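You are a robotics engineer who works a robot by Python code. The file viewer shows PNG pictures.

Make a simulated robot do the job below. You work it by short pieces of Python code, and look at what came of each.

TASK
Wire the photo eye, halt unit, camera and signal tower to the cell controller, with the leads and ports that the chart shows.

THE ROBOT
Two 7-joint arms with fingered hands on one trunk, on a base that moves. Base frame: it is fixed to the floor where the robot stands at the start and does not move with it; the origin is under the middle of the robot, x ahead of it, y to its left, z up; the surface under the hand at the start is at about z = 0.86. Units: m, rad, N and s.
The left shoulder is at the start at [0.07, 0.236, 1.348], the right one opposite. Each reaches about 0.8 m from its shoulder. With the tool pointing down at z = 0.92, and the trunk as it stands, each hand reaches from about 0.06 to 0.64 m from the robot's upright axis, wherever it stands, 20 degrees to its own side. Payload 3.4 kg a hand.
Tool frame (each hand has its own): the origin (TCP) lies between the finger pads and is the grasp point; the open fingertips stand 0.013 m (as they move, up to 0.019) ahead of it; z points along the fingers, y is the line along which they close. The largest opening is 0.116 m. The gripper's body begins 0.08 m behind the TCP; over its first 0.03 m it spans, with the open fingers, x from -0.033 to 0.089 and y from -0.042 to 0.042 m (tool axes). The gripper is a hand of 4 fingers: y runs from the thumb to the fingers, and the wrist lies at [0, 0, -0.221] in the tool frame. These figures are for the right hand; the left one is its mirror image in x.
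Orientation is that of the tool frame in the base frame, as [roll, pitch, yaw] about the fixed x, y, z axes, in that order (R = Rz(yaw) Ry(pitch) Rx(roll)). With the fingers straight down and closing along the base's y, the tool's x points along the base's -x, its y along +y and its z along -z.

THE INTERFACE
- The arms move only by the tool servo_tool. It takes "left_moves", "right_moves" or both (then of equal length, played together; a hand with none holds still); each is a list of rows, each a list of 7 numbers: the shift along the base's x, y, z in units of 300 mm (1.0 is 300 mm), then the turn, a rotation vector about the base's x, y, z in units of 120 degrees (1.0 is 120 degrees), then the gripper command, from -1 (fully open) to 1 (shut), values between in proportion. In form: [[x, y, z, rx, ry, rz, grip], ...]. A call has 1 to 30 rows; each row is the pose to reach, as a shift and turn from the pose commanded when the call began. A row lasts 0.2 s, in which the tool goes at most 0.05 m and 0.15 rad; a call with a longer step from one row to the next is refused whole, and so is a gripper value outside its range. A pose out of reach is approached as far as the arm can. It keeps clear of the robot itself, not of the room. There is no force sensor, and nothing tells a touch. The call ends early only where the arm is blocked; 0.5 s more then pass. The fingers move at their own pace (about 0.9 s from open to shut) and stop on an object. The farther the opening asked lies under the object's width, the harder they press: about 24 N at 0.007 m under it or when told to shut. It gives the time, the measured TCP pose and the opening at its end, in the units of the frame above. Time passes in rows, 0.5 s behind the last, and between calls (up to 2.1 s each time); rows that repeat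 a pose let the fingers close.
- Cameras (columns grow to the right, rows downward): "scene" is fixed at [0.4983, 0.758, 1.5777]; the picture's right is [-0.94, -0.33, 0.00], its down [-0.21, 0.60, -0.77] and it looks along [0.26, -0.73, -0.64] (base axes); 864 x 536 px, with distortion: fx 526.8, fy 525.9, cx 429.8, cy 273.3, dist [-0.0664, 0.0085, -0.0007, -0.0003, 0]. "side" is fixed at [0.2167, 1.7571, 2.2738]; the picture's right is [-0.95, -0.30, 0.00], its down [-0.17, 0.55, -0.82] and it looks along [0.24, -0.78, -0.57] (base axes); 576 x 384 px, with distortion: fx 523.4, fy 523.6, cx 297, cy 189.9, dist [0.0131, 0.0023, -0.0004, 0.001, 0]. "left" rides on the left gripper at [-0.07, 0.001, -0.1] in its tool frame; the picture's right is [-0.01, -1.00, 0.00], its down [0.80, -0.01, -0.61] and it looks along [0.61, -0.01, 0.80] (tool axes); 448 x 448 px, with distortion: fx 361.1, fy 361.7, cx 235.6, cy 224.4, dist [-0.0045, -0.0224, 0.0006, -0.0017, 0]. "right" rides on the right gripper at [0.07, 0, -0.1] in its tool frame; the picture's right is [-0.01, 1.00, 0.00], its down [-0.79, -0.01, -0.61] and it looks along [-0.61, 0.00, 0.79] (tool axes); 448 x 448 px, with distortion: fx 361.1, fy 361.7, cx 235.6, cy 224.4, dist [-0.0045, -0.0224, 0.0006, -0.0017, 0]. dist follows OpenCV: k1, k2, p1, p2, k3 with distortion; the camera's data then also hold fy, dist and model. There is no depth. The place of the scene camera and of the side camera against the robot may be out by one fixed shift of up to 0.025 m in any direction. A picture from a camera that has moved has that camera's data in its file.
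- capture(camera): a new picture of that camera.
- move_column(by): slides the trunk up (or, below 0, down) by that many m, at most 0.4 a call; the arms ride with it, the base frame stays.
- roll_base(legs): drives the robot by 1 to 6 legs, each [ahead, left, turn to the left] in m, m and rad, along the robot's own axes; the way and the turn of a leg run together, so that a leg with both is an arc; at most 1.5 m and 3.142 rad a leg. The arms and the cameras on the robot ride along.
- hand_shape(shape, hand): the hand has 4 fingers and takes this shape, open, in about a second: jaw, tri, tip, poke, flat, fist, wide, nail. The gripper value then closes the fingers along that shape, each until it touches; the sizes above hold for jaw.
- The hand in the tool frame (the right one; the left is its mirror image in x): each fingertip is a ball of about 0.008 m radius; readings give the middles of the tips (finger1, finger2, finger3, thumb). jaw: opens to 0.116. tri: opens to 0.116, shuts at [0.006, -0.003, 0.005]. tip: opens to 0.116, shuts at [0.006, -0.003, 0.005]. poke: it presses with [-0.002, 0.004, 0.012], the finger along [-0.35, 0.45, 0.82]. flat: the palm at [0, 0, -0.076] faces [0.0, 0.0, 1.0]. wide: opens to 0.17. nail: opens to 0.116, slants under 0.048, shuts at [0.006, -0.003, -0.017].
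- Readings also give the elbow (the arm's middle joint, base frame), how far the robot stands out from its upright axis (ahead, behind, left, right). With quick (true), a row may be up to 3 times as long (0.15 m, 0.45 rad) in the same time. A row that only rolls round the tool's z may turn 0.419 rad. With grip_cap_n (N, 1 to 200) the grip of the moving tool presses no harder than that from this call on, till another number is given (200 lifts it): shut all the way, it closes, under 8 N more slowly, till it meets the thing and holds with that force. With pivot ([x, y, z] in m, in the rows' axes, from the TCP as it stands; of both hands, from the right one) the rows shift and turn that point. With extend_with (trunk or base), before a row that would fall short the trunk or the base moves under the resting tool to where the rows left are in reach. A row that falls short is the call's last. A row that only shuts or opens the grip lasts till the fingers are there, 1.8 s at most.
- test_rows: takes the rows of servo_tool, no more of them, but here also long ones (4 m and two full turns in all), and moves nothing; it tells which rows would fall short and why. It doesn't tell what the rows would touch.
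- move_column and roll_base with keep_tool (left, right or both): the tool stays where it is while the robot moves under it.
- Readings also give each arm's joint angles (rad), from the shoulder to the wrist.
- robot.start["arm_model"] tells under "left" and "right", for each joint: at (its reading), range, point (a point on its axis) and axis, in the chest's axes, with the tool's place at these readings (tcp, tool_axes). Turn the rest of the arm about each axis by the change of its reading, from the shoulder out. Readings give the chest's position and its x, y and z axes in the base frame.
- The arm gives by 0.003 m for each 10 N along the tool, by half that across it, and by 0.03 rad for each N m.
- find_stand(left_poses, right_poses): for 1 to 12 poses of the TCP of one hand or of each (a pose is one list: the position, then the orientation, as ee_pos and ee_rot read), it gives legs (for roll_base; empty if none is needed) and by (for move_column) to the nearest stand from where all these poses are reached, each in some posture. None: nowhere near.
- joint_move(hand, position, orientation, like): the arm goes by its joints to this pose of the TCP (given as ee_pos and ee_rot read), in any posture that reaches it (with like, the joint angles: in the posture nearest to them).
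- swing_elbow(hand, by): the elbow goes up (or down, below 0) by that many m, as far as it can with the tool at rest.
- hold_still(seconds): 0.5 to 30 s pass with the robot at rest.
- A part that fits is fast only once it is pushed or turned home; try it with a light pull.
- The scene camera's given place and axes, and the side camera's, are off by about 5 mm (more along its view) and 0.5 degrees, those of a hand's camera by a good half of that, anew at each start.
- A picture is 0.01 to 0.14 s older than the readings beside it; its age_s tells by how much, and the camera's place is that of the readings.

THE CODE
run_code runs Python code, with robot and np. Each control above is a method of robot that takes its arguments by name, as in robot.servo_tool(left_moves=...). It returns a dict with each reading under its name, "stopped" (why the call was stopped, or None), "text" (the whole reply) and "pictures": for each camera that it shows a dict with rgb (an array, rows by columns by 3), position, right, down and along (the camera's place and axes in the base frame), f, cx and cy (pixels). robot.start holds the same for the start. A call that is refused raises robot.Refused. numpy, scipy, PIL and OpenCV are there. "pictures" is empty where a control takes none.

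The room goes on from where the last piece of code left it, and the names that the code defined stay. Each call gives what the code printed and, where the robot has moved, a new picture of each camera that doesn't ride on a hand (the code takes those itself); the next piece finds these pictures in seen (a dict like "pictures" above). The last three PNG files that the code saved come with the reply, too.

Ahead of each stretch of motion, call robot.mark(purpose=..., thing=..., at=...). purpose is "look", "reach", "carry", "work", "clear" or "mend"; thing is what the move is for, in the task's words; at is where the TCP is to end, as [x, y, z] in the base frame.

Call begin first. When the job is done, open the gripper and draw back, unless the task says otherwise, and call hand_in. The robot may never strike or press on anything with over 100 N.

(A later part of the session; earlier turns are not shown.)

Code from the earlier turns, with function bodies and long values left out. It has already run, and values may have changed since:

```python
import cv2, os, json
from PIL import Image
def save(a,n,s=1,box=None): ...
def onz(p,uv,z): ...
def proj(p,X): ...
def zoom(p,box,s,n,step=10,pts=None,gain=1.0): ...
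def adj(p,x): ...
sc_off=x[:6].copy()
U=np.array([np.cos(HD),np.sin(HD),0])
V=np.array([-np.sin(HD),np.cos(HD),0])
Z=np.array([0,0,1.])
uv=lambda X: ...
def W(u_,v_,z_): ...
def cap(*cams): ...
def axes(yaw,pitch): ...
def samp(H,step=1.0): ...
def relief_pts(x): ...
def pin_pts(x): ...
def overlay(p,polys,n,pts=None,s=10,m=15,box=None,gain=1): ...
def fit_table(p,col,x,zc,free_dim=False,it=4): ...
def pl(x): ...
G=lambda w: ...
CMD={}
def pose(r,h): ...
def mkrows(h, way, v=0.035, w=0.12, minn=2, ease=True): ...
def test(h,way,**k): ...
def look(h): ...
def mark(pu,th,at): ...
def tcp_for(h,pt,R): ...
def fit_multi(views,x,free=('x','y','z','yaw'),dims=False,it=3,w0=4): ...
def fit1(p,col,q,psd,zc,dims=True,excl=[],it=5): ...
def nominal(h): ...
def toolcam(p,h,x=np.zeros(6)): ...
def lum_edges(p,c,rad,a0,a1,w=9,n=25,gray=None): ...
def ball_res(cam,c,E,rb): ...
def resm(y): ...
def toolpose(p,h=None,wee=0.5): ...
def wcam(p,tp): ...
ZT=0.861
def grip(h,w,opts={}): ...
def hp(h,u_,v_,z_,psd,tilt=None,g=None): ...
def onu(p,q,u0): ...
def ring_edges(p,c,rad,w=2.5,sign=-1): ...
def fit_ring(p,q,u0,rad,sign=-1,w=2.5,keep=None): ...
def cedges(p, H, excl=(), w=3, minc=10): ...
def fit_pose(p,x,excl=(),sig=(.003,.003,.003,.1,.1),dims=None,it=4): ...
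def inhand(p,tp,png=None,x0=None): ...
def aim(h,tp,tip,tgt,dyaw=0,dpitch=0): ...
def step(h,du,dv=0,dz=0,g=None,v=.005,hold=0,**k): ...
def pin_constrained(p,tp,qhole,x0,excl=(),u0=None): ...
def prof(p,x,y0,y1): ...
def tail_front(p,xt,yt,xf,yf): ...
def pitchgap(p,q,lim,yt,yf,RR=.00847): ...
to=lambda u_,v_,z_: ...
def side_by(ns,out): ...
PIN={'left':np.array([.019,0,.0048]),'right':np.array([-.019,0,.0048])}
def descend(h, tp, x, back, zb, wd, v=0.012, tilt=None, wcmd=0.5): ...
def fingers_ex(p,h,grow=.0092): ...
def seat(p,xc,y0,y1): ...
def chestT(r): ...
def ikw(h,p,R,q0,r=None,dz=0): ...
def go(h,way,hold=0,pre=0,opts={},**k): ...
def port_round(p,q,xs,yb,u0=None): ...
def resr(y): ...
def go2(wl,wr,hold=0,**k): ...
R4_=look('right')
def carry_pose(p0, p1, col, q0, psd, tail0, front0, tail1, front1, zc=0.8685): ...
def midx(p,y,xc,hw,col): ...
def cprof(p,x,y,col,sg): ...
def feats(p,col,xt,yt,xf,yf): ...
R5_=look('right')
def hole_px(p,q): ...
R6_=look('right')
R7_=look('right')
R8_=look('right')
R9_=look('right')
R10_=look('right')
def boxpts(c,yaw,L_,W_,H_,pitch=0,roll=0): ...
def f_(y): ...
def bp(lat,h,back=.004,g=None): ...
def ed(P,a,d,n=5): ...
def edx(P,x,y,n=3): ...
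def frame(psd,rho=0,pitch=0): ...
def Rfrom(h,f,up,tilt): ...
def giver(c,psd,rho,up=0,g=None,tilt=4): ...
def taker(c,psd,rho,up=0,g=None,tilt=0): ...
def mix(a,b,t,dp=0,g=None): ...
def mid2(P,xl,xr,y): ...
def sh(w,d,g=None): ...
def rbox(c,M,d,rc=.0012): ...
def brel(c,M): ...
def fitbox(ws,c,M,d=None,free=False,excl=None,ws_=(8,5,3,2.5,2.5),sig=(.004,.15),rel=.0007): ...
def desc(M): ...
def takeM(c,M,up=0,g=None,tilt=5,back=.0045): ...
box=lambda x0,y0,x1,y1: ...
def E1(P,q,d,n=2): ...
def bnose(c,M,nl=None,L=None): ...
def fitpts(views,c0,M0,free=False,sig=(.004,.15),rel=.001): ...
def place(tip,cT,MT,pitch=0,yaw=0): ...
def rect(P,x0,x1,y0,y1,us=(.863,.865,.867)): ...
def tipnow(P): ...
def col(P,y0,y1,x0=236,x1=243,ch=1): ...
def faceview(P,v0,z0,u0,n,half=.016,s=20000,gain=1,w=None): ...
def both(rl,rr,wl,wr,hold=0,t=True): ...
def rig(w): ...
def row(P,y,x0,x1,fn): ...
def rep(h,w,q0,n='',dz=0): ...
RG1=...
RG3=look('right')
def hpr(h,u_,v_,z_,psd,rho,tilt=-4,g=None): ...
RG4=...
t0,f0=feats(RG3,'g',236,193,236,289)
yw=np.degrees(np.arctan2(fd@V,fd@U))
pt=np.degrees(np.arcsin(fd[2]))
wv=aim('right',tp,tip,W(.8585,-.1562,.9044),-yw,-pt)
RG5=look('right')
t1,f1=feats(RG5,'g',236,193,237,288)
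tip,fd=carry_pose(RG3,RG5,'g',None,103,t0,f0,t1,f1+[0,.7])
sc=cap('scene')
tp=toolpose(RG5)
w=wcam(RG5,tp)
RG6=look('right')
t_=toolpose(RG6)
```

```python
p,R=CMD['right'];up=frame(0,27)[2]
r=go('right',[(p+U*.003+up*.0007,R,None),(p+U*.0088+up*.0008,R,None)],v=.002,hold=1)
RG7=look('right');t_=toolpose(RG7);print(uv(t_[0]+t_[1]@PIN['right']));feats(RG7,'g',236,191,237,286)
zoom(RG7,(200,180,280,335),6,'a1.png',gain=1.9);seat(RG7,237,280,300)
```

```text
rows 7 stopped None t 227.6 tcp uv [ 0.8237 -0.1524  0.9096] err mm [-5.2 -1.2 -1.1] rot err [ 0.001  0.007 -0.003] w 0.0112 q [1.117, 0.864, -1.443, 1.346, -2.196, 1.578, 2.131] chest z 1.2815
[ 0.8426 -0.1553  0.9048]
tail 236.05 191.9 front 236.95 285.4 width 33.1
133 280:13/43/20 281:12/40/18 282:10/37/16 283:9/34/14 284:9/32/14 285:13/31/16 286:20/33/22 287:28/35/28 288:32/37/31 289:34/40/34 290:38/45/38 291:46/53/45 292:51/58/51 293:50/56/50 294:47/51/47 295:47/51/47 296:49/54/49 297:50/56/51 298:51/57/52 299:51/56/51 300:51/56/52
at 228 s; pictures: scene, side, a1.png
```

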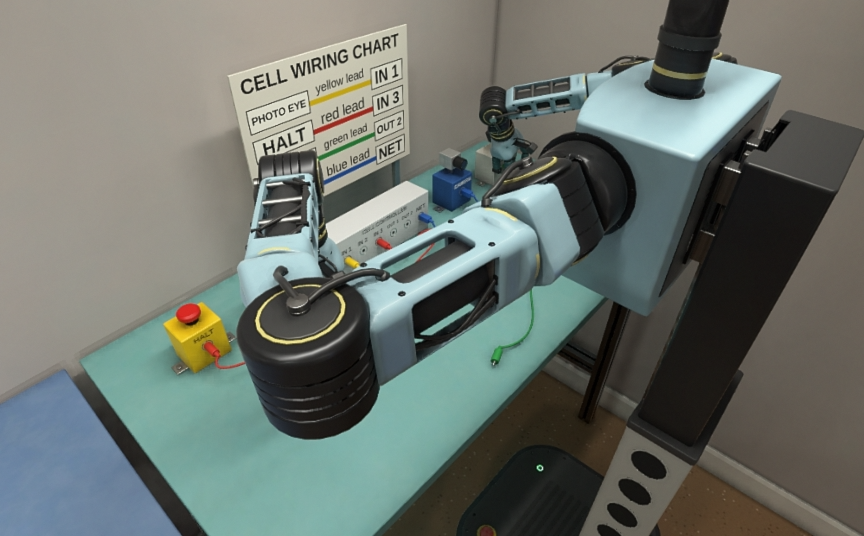

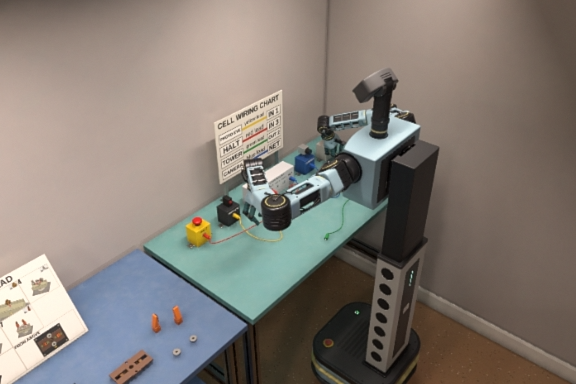

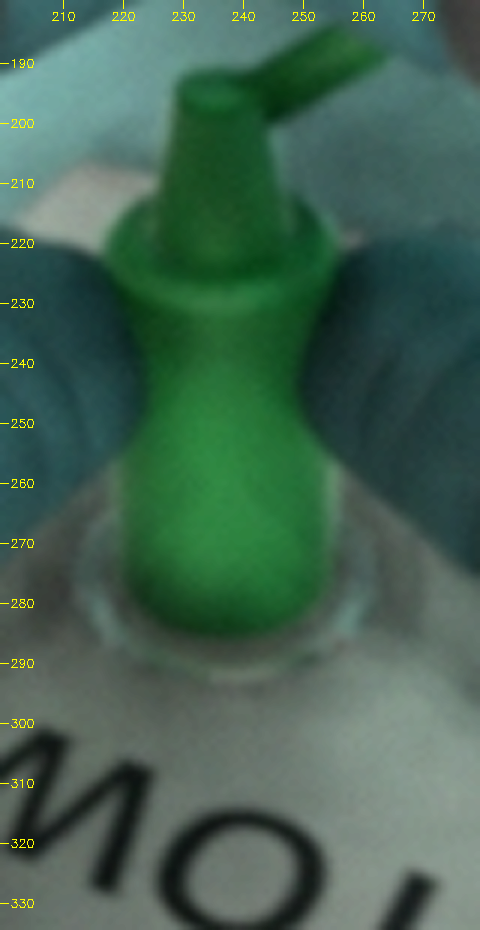

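```python
r=step('right',.003,0,0,v=.0015,hold=1)
RG8=look('right');t_=toolpose(RG8);print(uv(t_[0]+t_[1]@PIN['right']))
def gap(P,yf,yo):
    a,b=feats(P,'g',236,191,237,yf);o=ed(P,(240,yo),(0,1),2.5)[1];print('O edge',round(o,2),'O-front',round(o-b[1],2),'O-tail',round(o-a[1],2))
gap(RG7,286,314);gap(RG8,285,313)
zoom(RG8,(200,180,280,335),6,'a1.png',gain=1.9);seat(RG8,237,280,300);seat(R8_,238,280,300);seat(R9_,238,280,300)
```

```text
rows 4 stopped None t 230.6 tcp uv [ 0.824  -0.1521  0.9097] err mm [-7.9 -0.9 -1. ] rot err [ 0.001  0.007 -0.004] w 0.0112 q [1.117, 0.86, -1.443, 1.339, -2.196, 1.576, 2.128] chest z 1.2817
[ 0.8428 -0.155   0.9049]
tail 236.05 191.9 front 236.95 285.4 width 33.1
O edge 314.8 O-front 29.4 O-tail 122.9
tail 236.35 191.8 front 236.8 284.85 width 33.2
O edge 313.5 O-front 28.65 O-tail 121.7
134 280:14/45/20 281:12/41/18 282:11/38/18 283:11/36/17 284:12/33/16 285:18/34/21 286:26/37/27 287:32/39/32 288:34/42/35 289:36/46/38 290:38/49/40 291:40/50/42 292:41/49/43 293:43/50/45 294:47/53/48 295:48/55/50 296:48/55/50 297:50/56/51 298:51/57/53 299:52/58/54 300:53/59/54
67 280:55/18/15 281:53/17/14 282:51/17/14 283:49/15/13 284:46/14/12 285:43/14/12 286:40/15/13 287:37/19/18 288:33/24/23 289:33/28/27 290:42/39/37 291:54/52/49 292:59/58/54 293:52/52/49 294:45/48/46 295:48/52/51 296:52/56/56 297:53/58/58 298:55/60/59 299:58/64/63 300:61/67/66
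68 280:61/20/18 281:58/19/17 282:56/18/16 283:55/19/16 284:53/17/15 285:51/16/14 286:49/15/13 287:46/16/15 288:43/20/19 289:40/28/27 290:40/35/34 291:43/42/40 292:52/51/49 293:60/58/54 294:59/57/53 295:49/49/46 296:47/51/49 297:54/60/57 298:57/63/61 299:58/64/63 300:59/65/63
at 231 s; pictures: scene, side, a1.png
```

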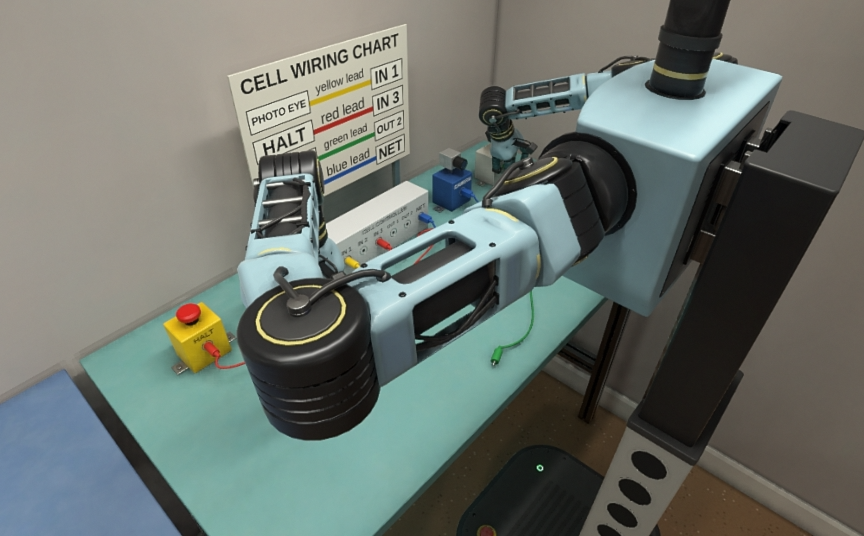

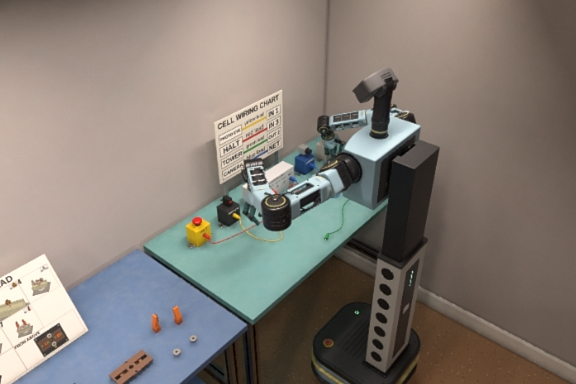

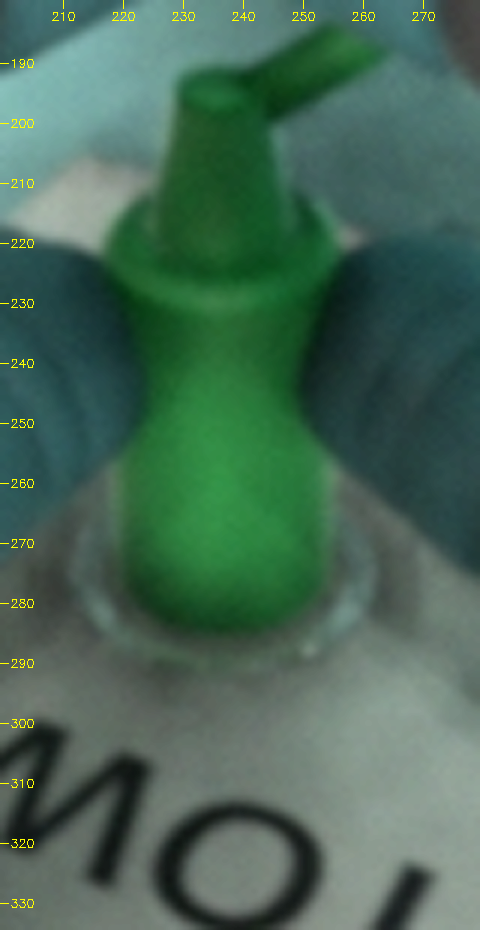

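```python
def facev2(P,q,u0,rho,n,gain,half=.014,s=22000):
    w=wcam(P,toolpose(P));c0=onu(w,q,u0);f_,s_,n_=frame(0,rho);a=np.arange(-half,half,1/s);A,B=np.meshgrid(-a,-a)
    X=c0+A[...,None]*s_+B[...,None]*n_;qq=proj(w,X.reshape(-1,3)).reshape(len(a),len(a),2).astype(np.float32)
    im=np.clip((cv2.remap(P['rgb'],qq[...,0],qq[...,1],cv2.INTER_CUBIC).astype(float)-15)*gain,0,255).astype(np.uint8)
    cc=int(half*s)
    for r_ in(.0073,.0106):
        for an in np.arange(0,6.28,.1):cv2.circle(im,(int(cc+r_*s*np.cos(an)),int(cc+r_*s*np.sin(an))),1,(255,0,255),-1)
    Image.fromarray(im).save(n)
facev2(RG8,(236.7,273.0),.863,27,'t1.png',3.5);facev2(R8_,(238.3,274.8),.864,0,'t2.png',3);side_by(['t1.png','t2.png'],'a1.png')
```

```text
at 231 s; pictures: a1.png
```

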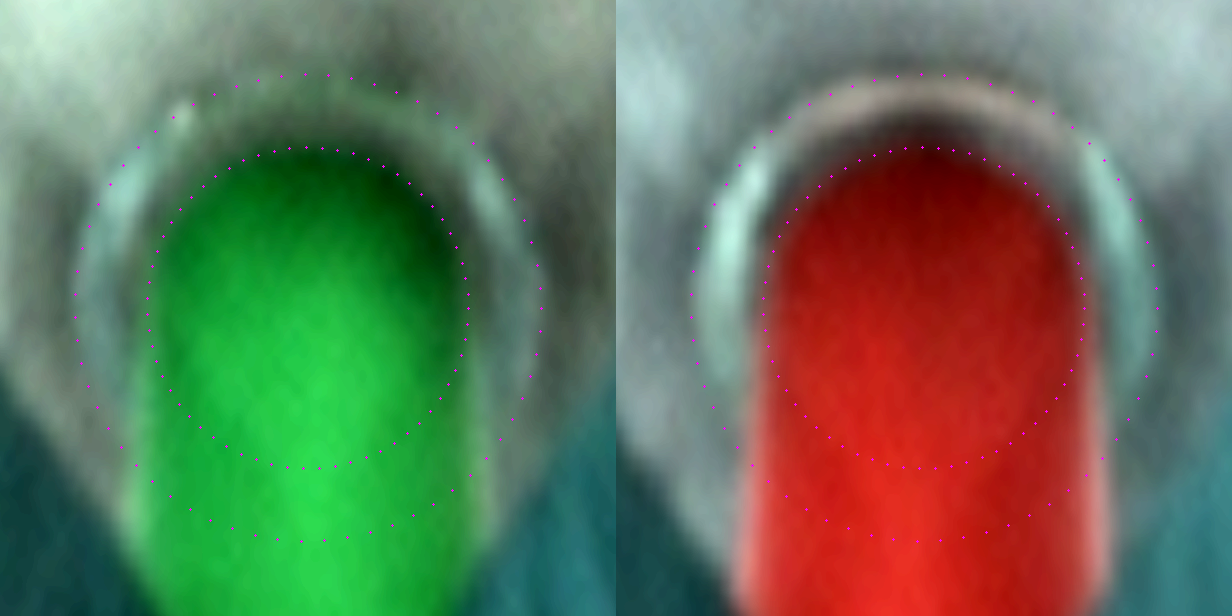

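```python
r=step('right',-.0102,0,0,v=.003,hold=1)
RG9=look('right');t_=toolpose(RG9);print(uv(t_[0]+t_[1]@PIN['right']));gap(RG9,287,315)
zoom(RG9,(200,180,280,335),6,'a1.png',gain=1.9)
sc=cap('scene');sa=adj(sc,sc_off);zoom(sc,(470,270,570,380),8,'a2.png')
x2=fit1(sa,'g',(496.5,356),103,.8685,dims=False)[0];print(pl(x2))
```

```text
rows 5 stopped None t 233.7 tcp uv [ 0.8225 -0.1517  0.9105] err mm [ 0.8 -0.5 -0.2] rot err [-0.002 -0.002 -0.001] w 0.0112 q [1.112, 0.888, -1.442, 1.386, -2.199, 1.578, 2.149] chest z 1.2821
[ 0.8419 -0.1552  0.9056]
tail 236.35 194.9 front 236.55 286.5 width 32.7
O edge 315.3 O-front 28.8 O-tail 120.4
[  0.501    0.3576   0.8685 111.3356   0.    ]
at 234 s; pictures: scene, side, a1.png, a2.png
```

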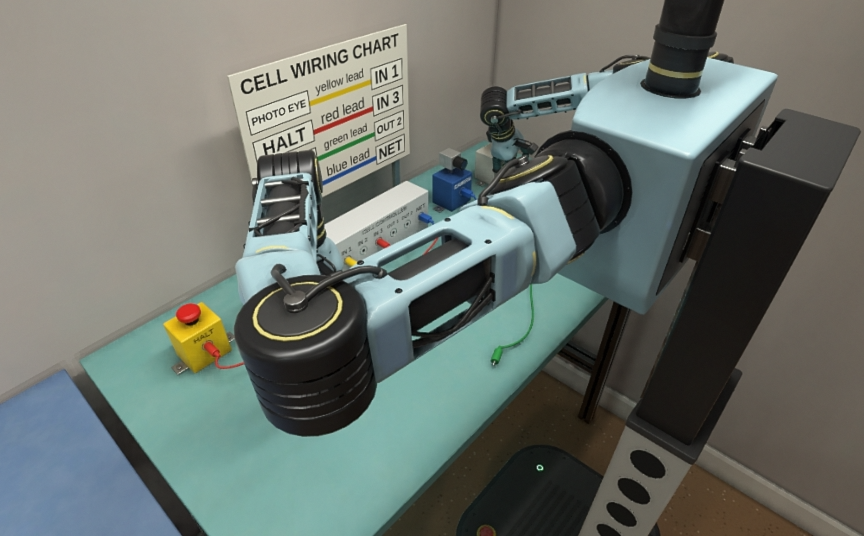

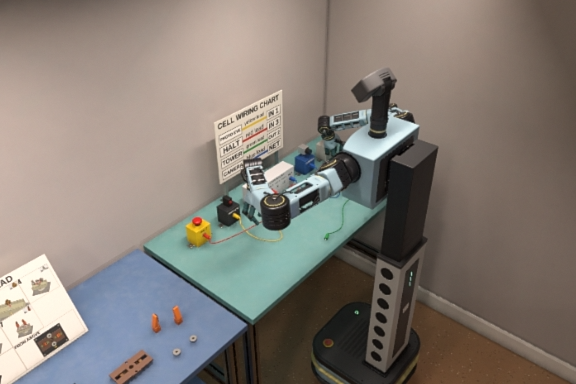

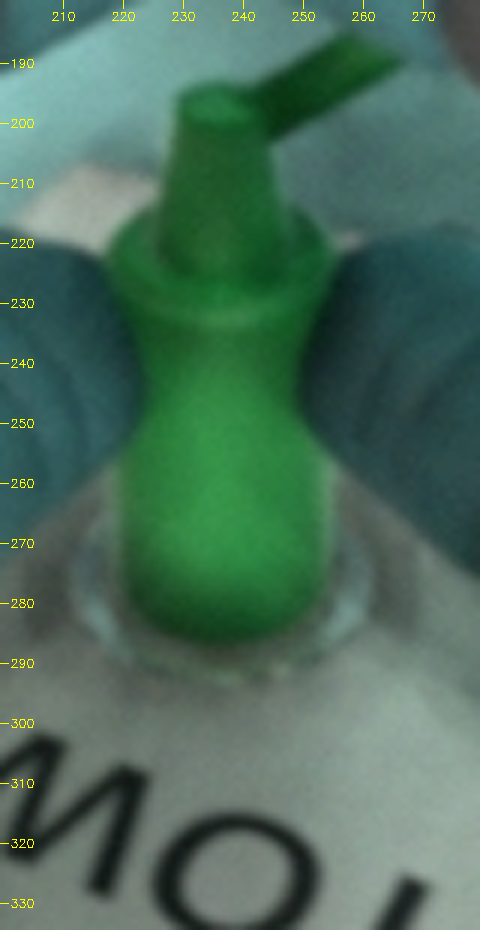

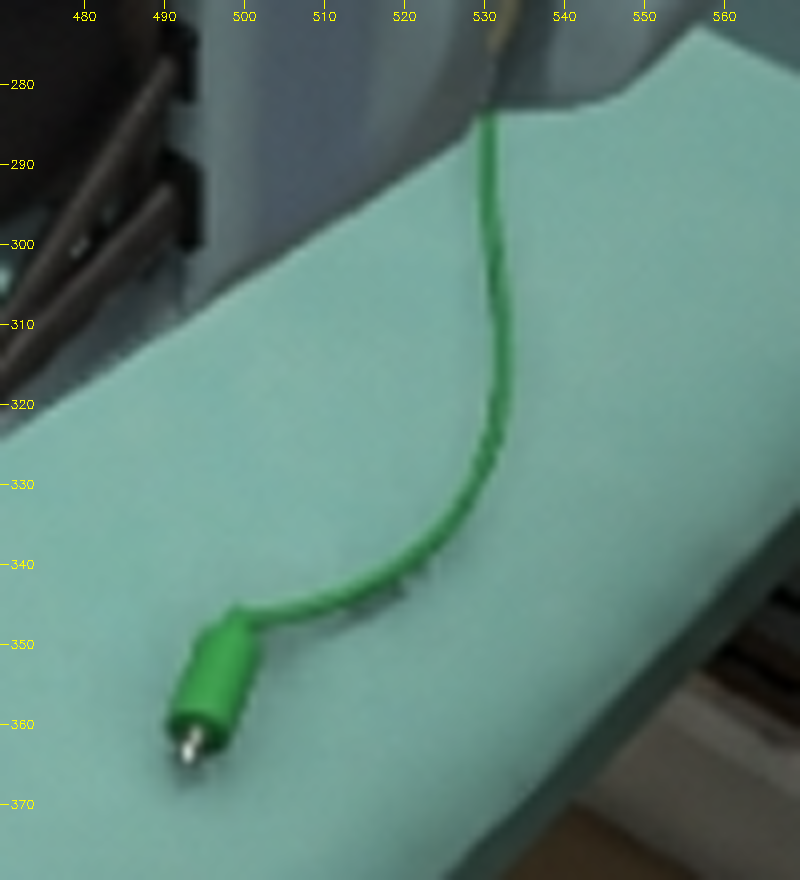

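```python
p,R=CMD['right'];up=frame(0,27)[2]
w1=wcam(RG1,toolpose(RG1));print(uv(onz(w1,(334.5,238),.8685)))
hv=hp('right',.5008,.360,.896,101,g=G(.021))
way=[(p-U*.012+up*.027,R,G(.022)),hpr('right',.72,.0,.975,22,15,g=G(.021)),hpr('right',.575,.27,.95,80,2,g=G(.021)),hp('right',.503,.355,.915,100,g=G(.021)),hv]
rows=mkrows('right',way,v=.04,w=.13);t=robot.test_rows(right_moves=rows);print(len(rows),t['text'])
if t['text'].startswith('every row'):
    mark('clear','green lead plug in TOWER',way[0][0])
    grip('right',.022)
    mark('reach','green lead plug for OUT 2',hv[0])
    r=go('right',way,v=.04,w=.13,hold=1)
    RG10=look('right');save(RG10['rgb'],'a_right.png',2)
```

```text
[0.4924 0.379  0.8685]
20 every row is in reach
right fingertips at the last pose, as now bent (base frame): [[0.588, 0.107, 0.903], [0.588, 0.145, 0.897], [0.612, 0.14, 0.897], [0.598, 0.105, 0.902]]
stopped None t 237.3 w 0.0229 [[0.0186, 0.0178, 0.0038], [-0.0189, 0.0185, 0.0042], [-0.019, -0.0204, 0.0052], [0.0192, -0.0186, 0.0041]]
rows 21 stopped None t 241.9 tcp uv [0.5048 0.3401 0.9021] err mm [ 0.4 -1.6 -0. ] rot err [-0.001  0.006  0.   ] w 0.0222 q [1.03, -0.079, -1.796, 1.894, -2.114, 1.656, 1.841] chest z 1.2777
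at 242 s; pictures: scene, side, a_right.png
```

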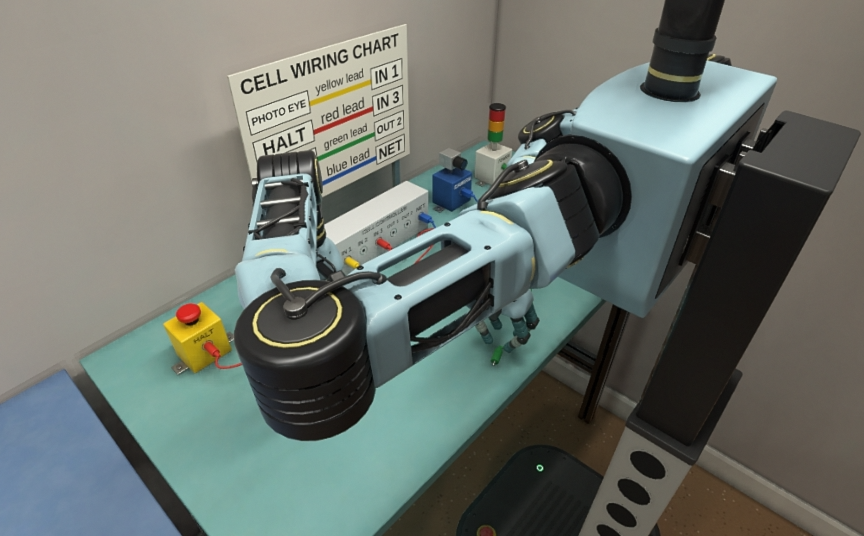

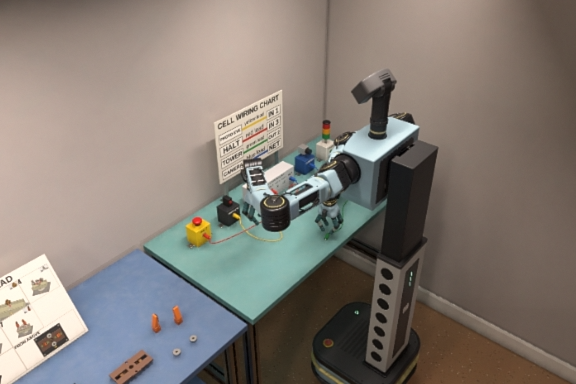

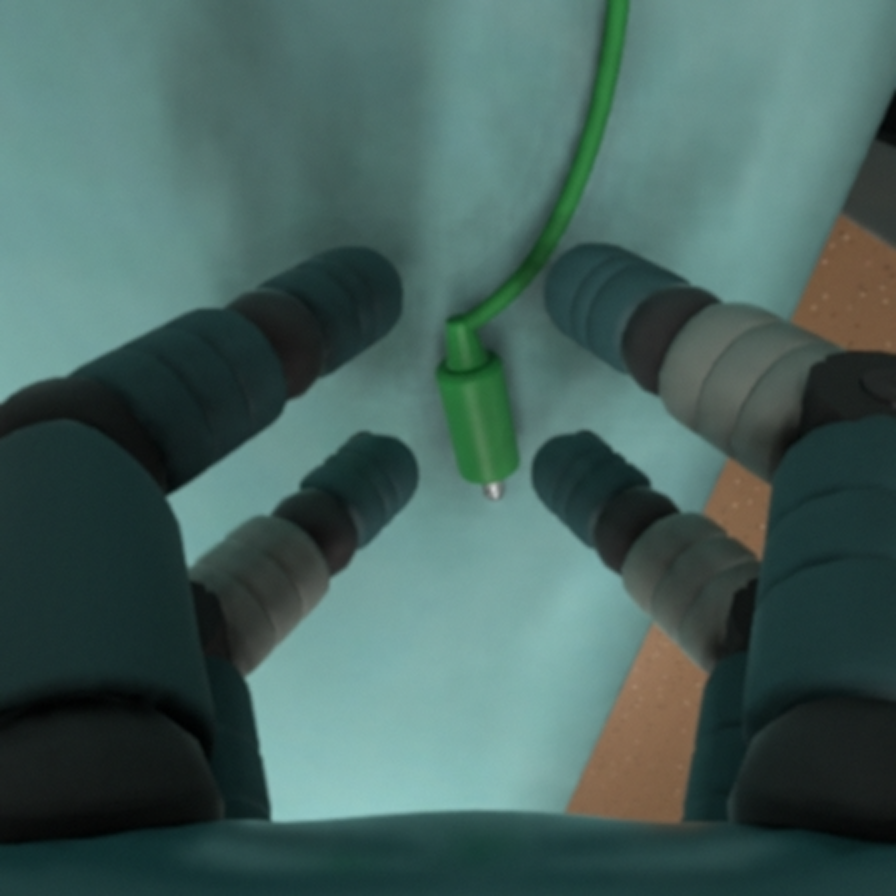

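```python
tp=toolpose(RG10);w=wcam(RG10,tp)
x,r_,l_,E,e=fit1(w,'g',(239.5,211),111,.8685);print(pl(x),r_,l_,e,uv(CMD['right'][0]-tp[0]))
f,s,n=axes(x[3],0)
r=descend('right',tp,x,.0055,.8684,.021,wcmd=1)
P=look('right');tq=toolpose(P);pin=tq[0]+tq[1]@PIN['right'];print('pinch',uv(pin),'rel fwd,left',((pin-x[:3])@f*1e3).round(1),((pin-x[:3])@s*1e3).round(1));RG11=P
zoom(P,(170,110,310,300),5,'a1.png',gain=1.3)
```

```text
[  0.4996   0.3604   0.8685 110.961    0.    ] 0.006988033385757144 0.025819074073909955 0.21351843602585432 [-0.0005  0.002   0.0008]
rows 4 stopped None t 242.8 tcp uv [0.5079 0.3378 0.8747] err mm [ 0.1 -2.  -0.7] rot err [-0.002  0.004  0.   ] w 0.0222 q [1.037, -0.077, -1.866, 1.852, -2.143, 1.574, 1.665] chest z 1.2777
pinch [0.5014 0.355  0.8686] rel fwd,left -5.7 0.3
at 243 s; pictures: scene, side, a1.png
```

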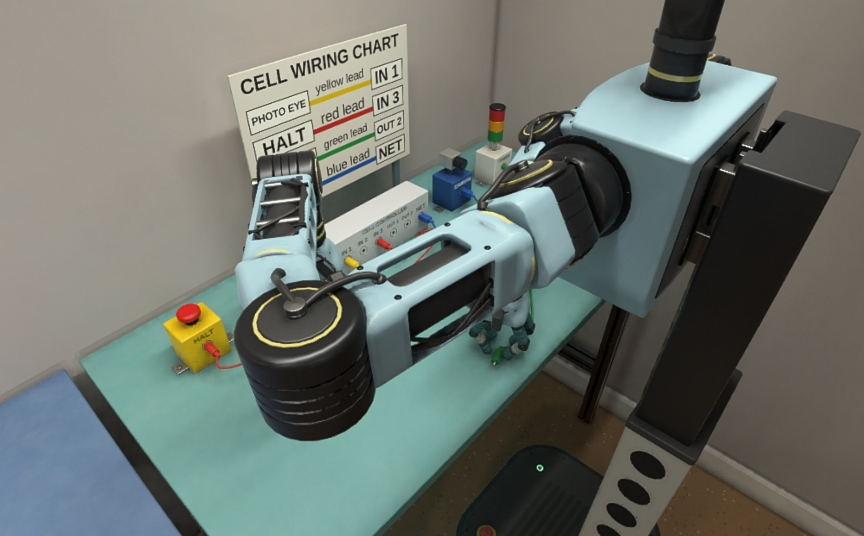

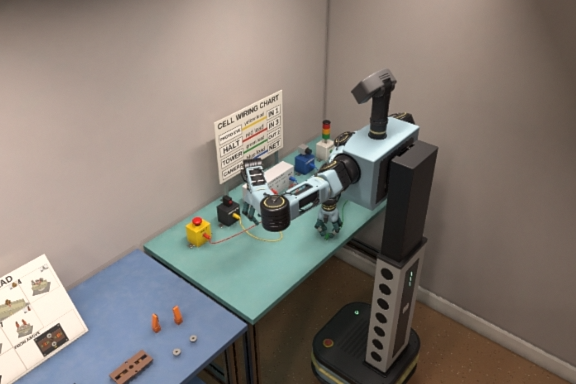

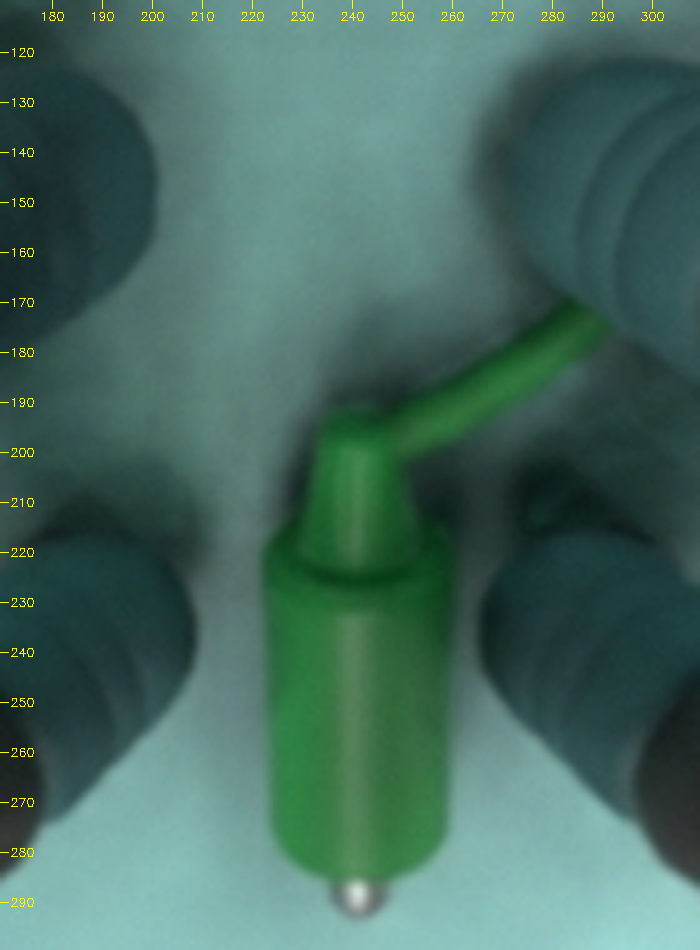

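```python
p,R=CMD['right']
r=go('right',[(p-f*.0002+s*.0014-Z*.0018,R,1.0)],v=.0012,hold=3);print(np.array(r['right_fingertips']).round(4).tolist())
RG12=look('right');tq=toolpose(RG12);print('pinch',uv(tq[0]+tq[1]@PIN['right']))
zoom(RG12,(170,110,310,300),5,'t1.png',gain=1.3);zoom(RG3,(170,110,310,300),5,'t2.png',gain=1.3);side_by(['t1.png','t2.png'],'a1.png')
sc=cap('scene');zoom(sc,(360,180,470,280),8,'a2.png');sd=cap('side');zoom(sd,(255,150,335,230),10,'a3.png')
```

```text
rows 6 stopped None t 249.9 tcp uv [0.5086 0.3398 0.8749] err mm [2.1 0.7 1.3] rot err [ 0.007  0.001 -0.002] w 0.0103 q [1.033, -0.077, -1.869, 1.854, -2.15, 1.569, 1.672] chest z 1.2777
[[0.0189, 0.0018, 0.0009], [-0.0189, 0.0116, 0.0043], [-0.019, -0.0127, 0.0044], [0.0189, -0.0069, 0.0026]]
pinch [0.5006 0.3564 0.8679]
at 252 s; pictures: scene, side, a1.png, a2.png, a3.png
```

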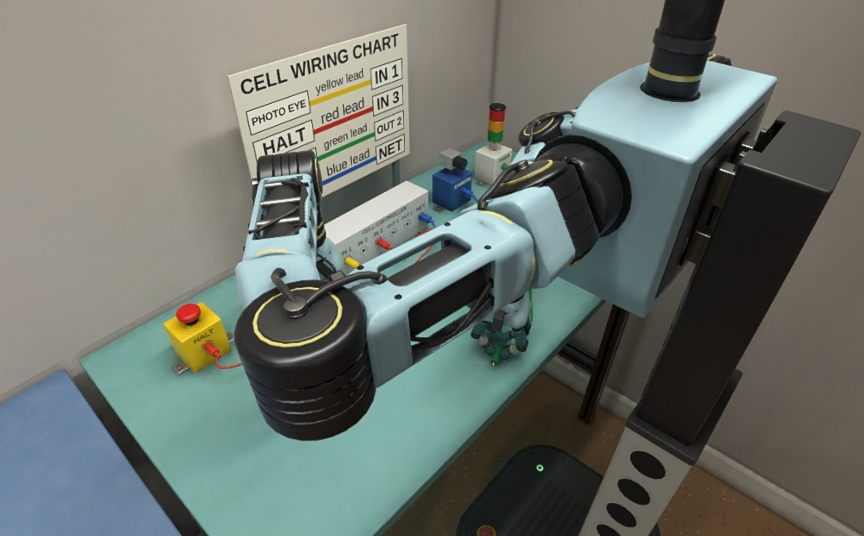

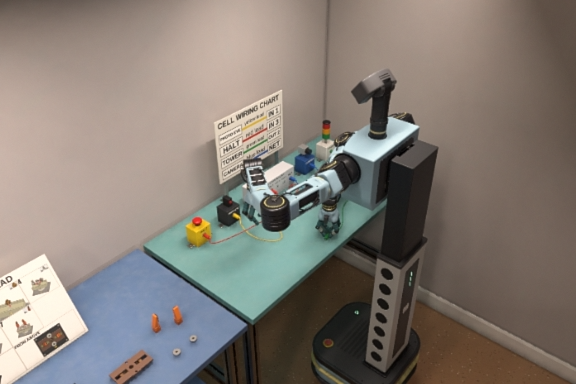

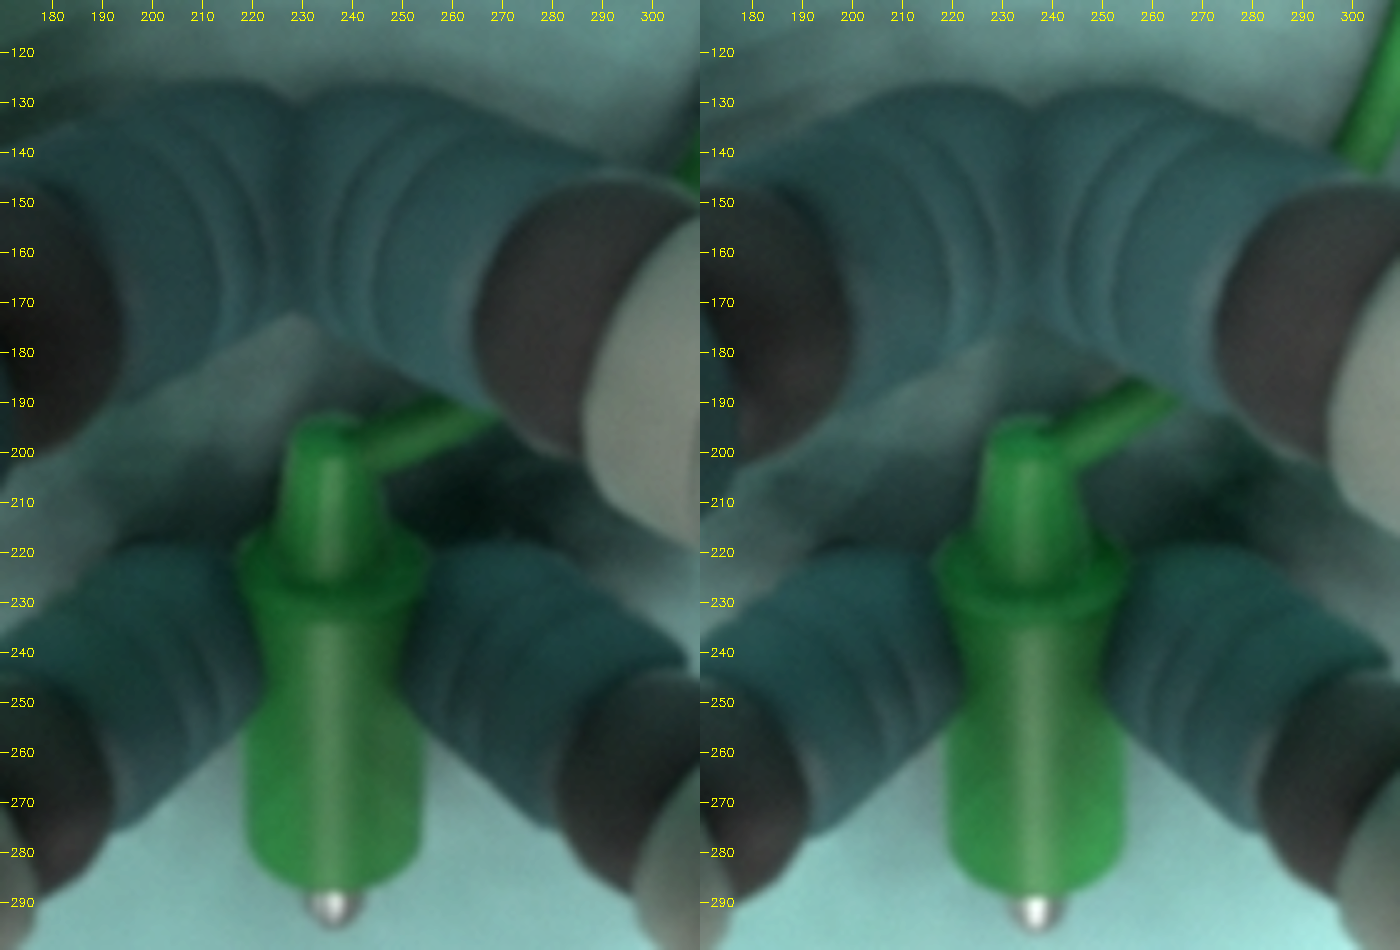

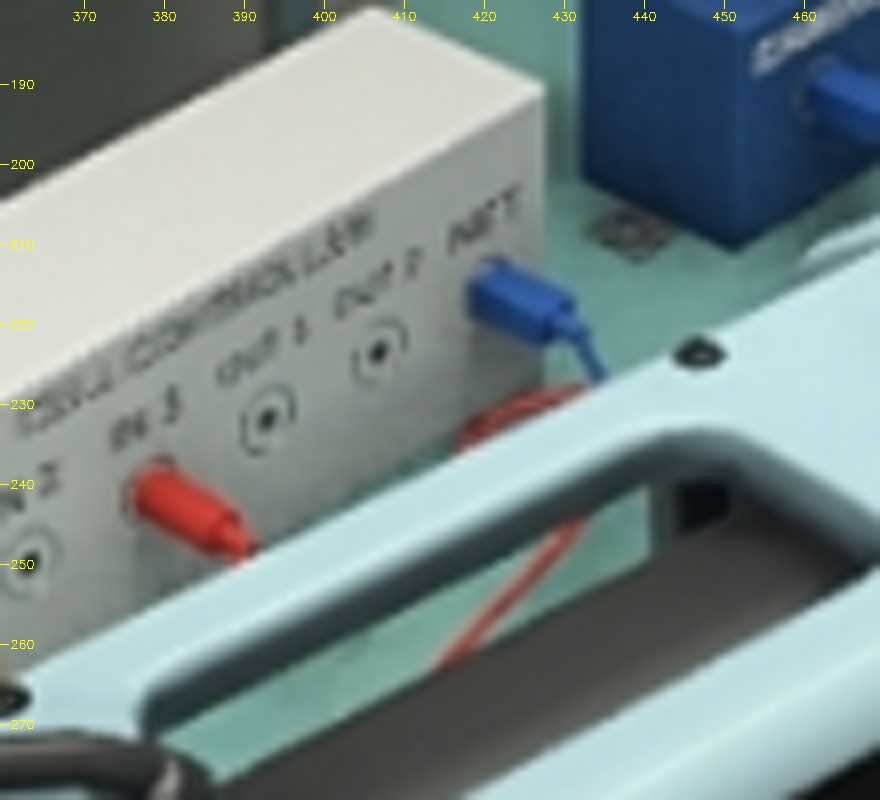

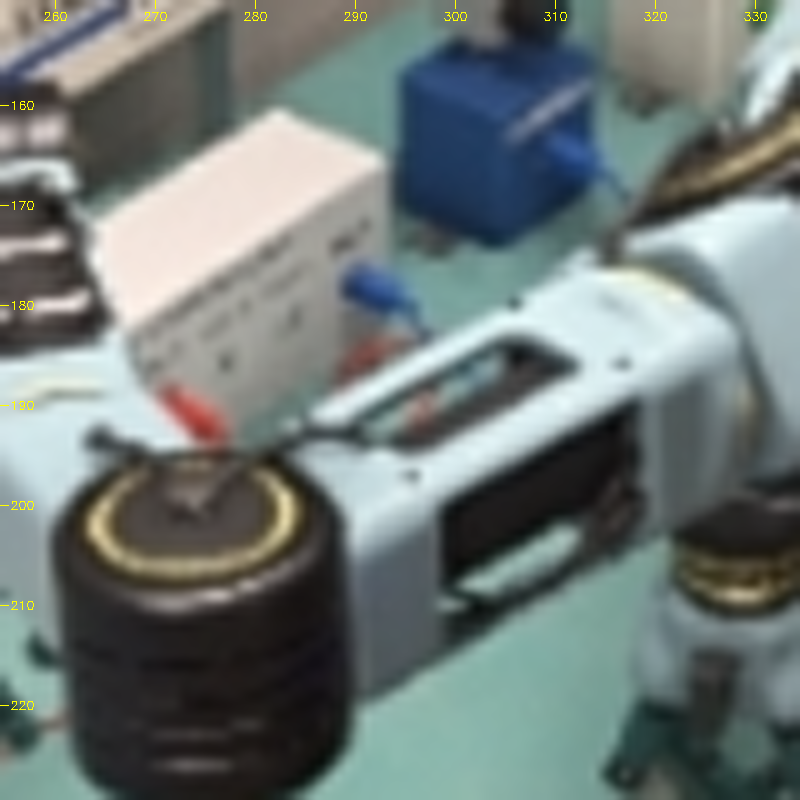

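```python
p,R=CMD['right']
end=hpr('right',.814,.2085,.9048,0,8)
way=[(p+Z*.022,R,None),hpr('right',.58,.33,.945,82,2),hpr('right',.715,.25,.95,25,6),hpr('right',.788,.213,.922,3,8),end]
t=test('right',way,v=.035,w=.13)
if t['text'].startswith('every row'):
    mark('carry','green lead plug to OUT 2',end[0])
    r=go('right',way,v=.035,w=.13,hold=1)
    RG13=look('right');save(RG13['rgb'],'a_right.png',2);zoom(RG13,(175,180,305,370),5,'a1.png',gain=1.3)
```

```text
20 every row is in reach
right fingertips at the last pose, as now bent (base frame): [[0.799, -0.098, 0.91], [0.837, -0.105, 0.903], [0.828, -0.127, 0.907], [0.795, -0.108, 0.911]]
rows 21 stopped None t 258.3 tcp uv [0.797  0.2074 0.9091] err mm [ 1.6 -1.9 -1.8] rot err [-0.002  0.005 -0.001] w 0.0103 q [1.129, 0.218, -1.419, 1.267, -2.005, 1.644, 2.616] chest z 1.2782
at 258 s; pictures: scene, side, a_right.png, a1.png
```

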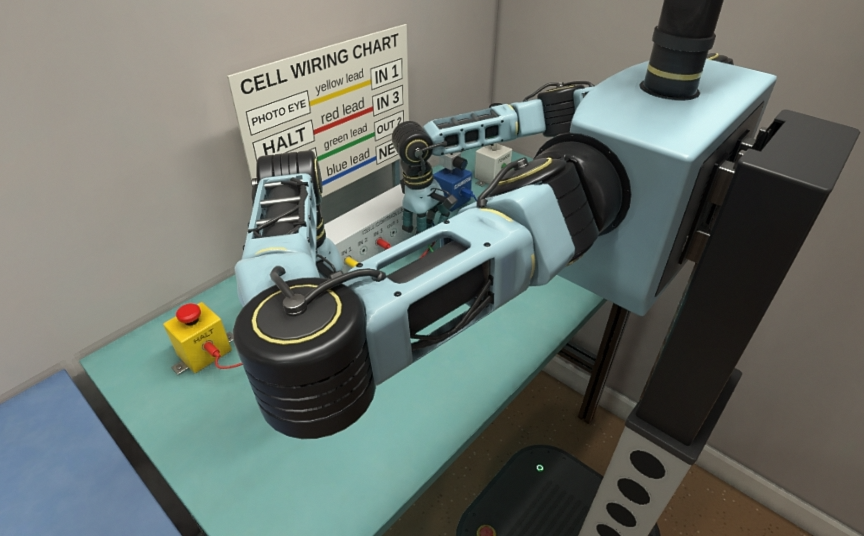

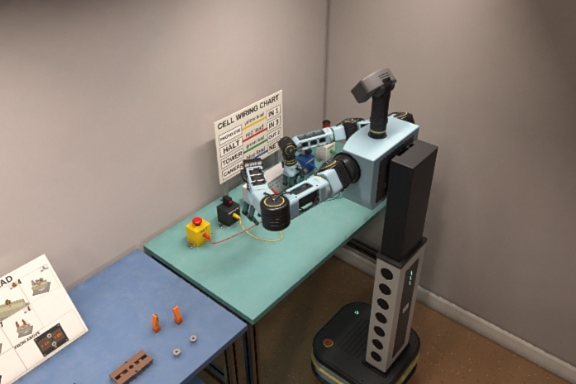

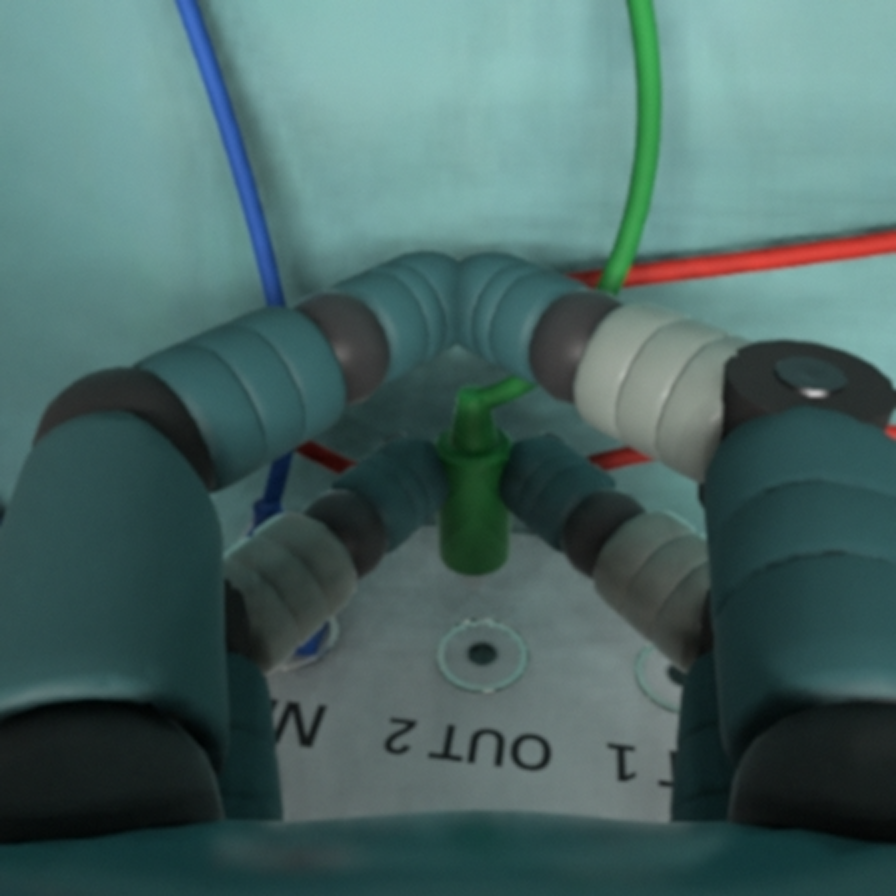

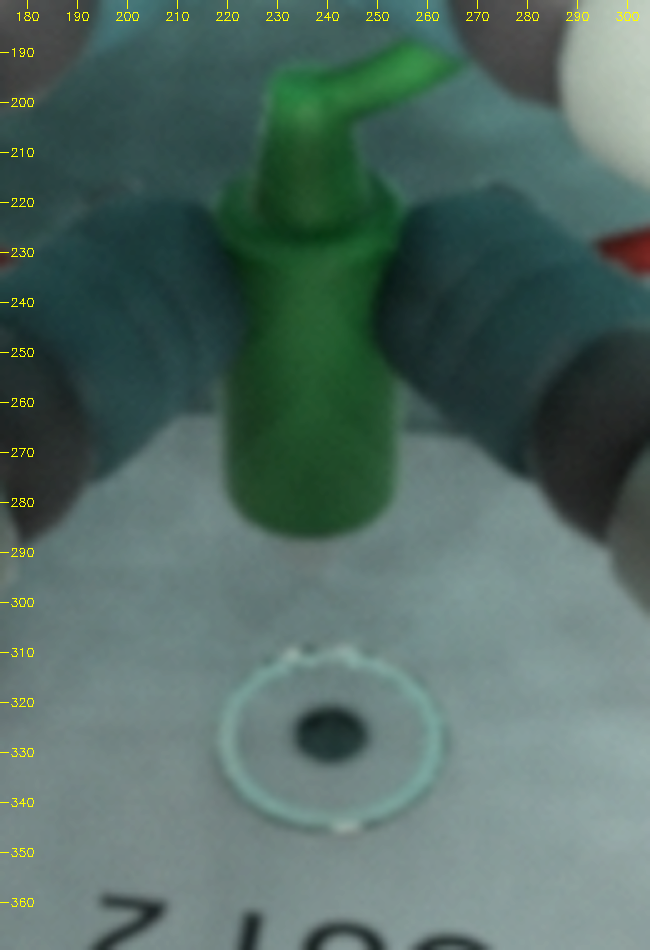

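```python
t0,f0=feats(RG12,'g',236,193,236,288);t1,f1=feats(RG13,'g',236,193,237,287)
tip,fd=carry_pose(RG12,RG13,'g',None,111,t0,f0,t1,f1+[0,.7])
tp=toolpose(RG13);w=wcam(RG13,tp)
ft=[uv(onz(w,ed(RG13,q,(0,1),3),ZT)) for q in((213,262.5),(216,262.7),(259,266),(264,266.3))];print(ft);u0=np.mean([a[0] for a in ft])
pc=port_round(RG13,(240.8,326.5),None,None,u0);print('cmd-tp',uv(CMD['right'][0]-tp[0]))
yw=np.degrees(np.arctan2(fd@V,fd@U));pt=np.degrees(np.arcsin(fd[2]))
if abs(uv(pc)[2]-.9038)<.0012 and abs(yw)<3 and abs(pt)<3:
    wv=aim('right',tp,tip,pc-U*.0038+frame(0,8)[2]*.001,-yw,-pt)
    mark('work','green lead plug into OUT 2',wv[0]+U*.013)
    r=go('right',[wv],v=.006,hold=1)
    RG14=look('right');t1,f1=feats(RG14,'g',236,193,237,287);tip,fd=carry_pose(RG12,RG14,'g',None,111,t0,f0,t1,f1+[0,.7]);t_=toolpose(RG14);print(uv(t_[0]+t_[1]@PIN['right']))
    zoom(RG14,(200,250,280,335),7,'t1.png',gain=1.5);zoom(RG5,(200,250,280,335),7,'t2.png',gain=1.5);side_by(['t1.png','t2.png'],'a1.png')
```

```text
tail 235.85 194.0 front 236.35 287.6 width 34.1
tail 236.3 193.7 front 237.05 286.45 width 32.7
len 0.0366 slide mm 0.22 tip [0.8431 0.2067 0.9031] yaw -0.18 pitch -0.58
[array([0.864 , 0.1872, 0.861 ]), array([0.8639, 0.1889, 0.861 ]), array([0.8641, 0.2128, 0.861 ]), array([0.8642, 0.2156, 0.861 ])]
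port [0.864  0.2083 0.9039] 0.00318
cmd-tp [-0.0021  0.0016  0.0018]
rows 5 stopped None t 259.5 tcp uv [0.8125 0.2102 0.911 ] err mm [ 0.1 -0.7 -1.2] rot err [-0.001  0.004 -0.   ] w 0.0103 q [1.147, 0.182, -1.419, 1.187, -2.011, 1.628, 2.573] chest z 1.2782
tail 236.3 193.7 front 236.95 286.6 width 32.7
len 0.0366 slide mm 0.17 tip [0.8586 0.2086 0.9049] yaw -0.02 pitch 0.24
[0.8316 0.2087 0.9043]
at 260 s; pictures: scene, side, a1.png
```

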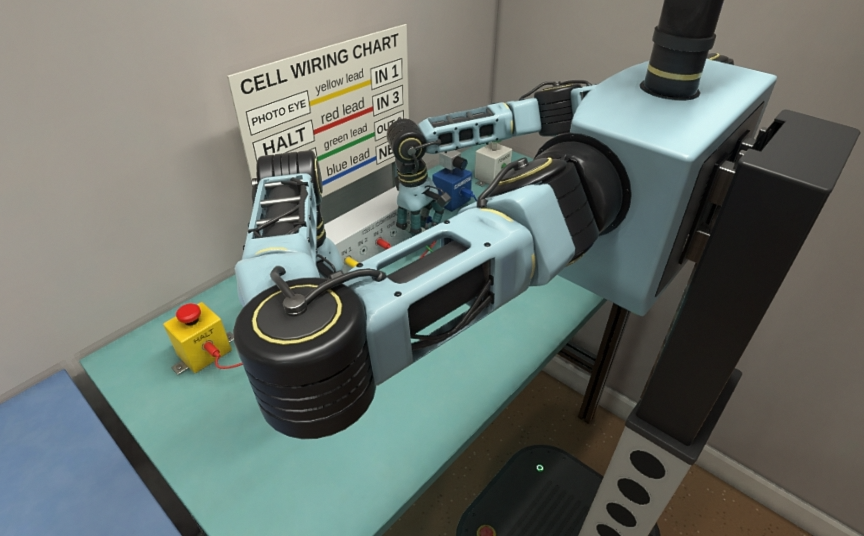

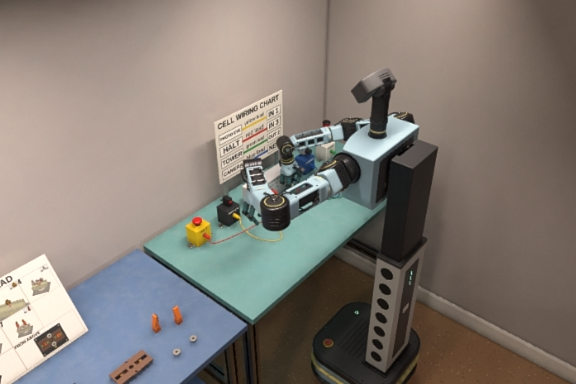

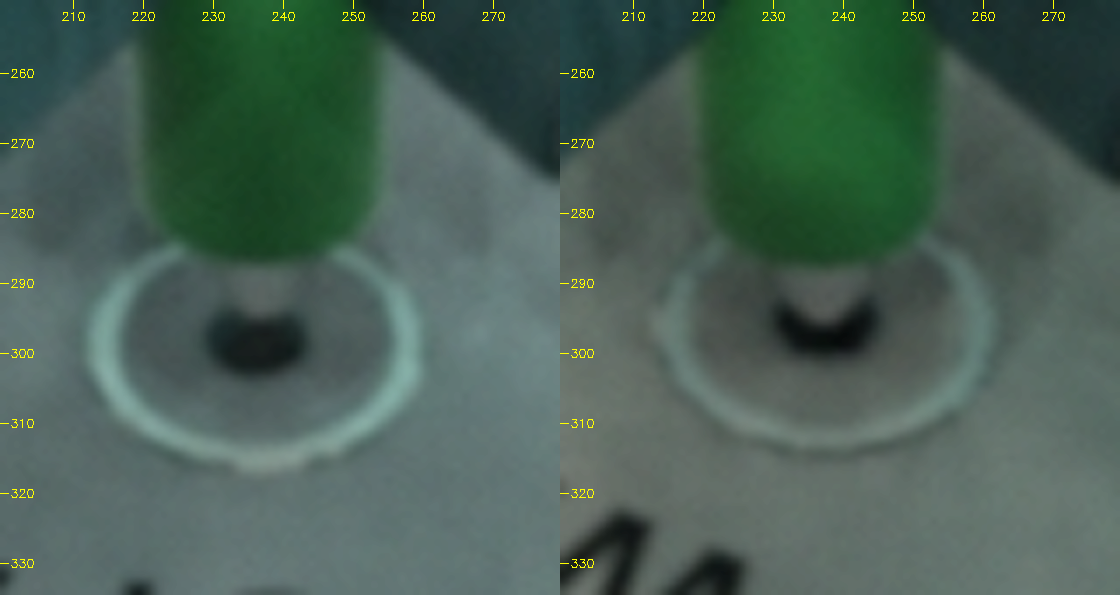

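```python
p,R=CMD['right'];f_,s_,n_=frame(0,8);d=-s_*.00035+n_*.0009
r=go('right',[(p+U*.002+d,R,None),(p+U*.0083+d,R,None)],v=.002)
RG15=look('right');t_=toolpose(RG15);print(uv(t_[0]+t_[1]@PIN['right']));feats(RG15,'g',236,193,237,287)
zoom(RG15,(200,180,280,335),6,'a1.png',gain=1.7)
```

```text
rows 5 stopped None t 262.8 tcp uv [0.8188 0.2087 0.9126] err mm [-2.  -2.  -0.6] rot err [ 0.001  0.005 -0.001] w 0.0103 q [1.155, 0.162, -1.415, 1.138, -2.005, 1.625, 2.543] chest z 1.2792
[0.8375 0.2073 0.9065]
tail 236.05 192.5 front 237.25 285.75 width 32.3
at 263 s; pictures: scene, side, a1.png
```

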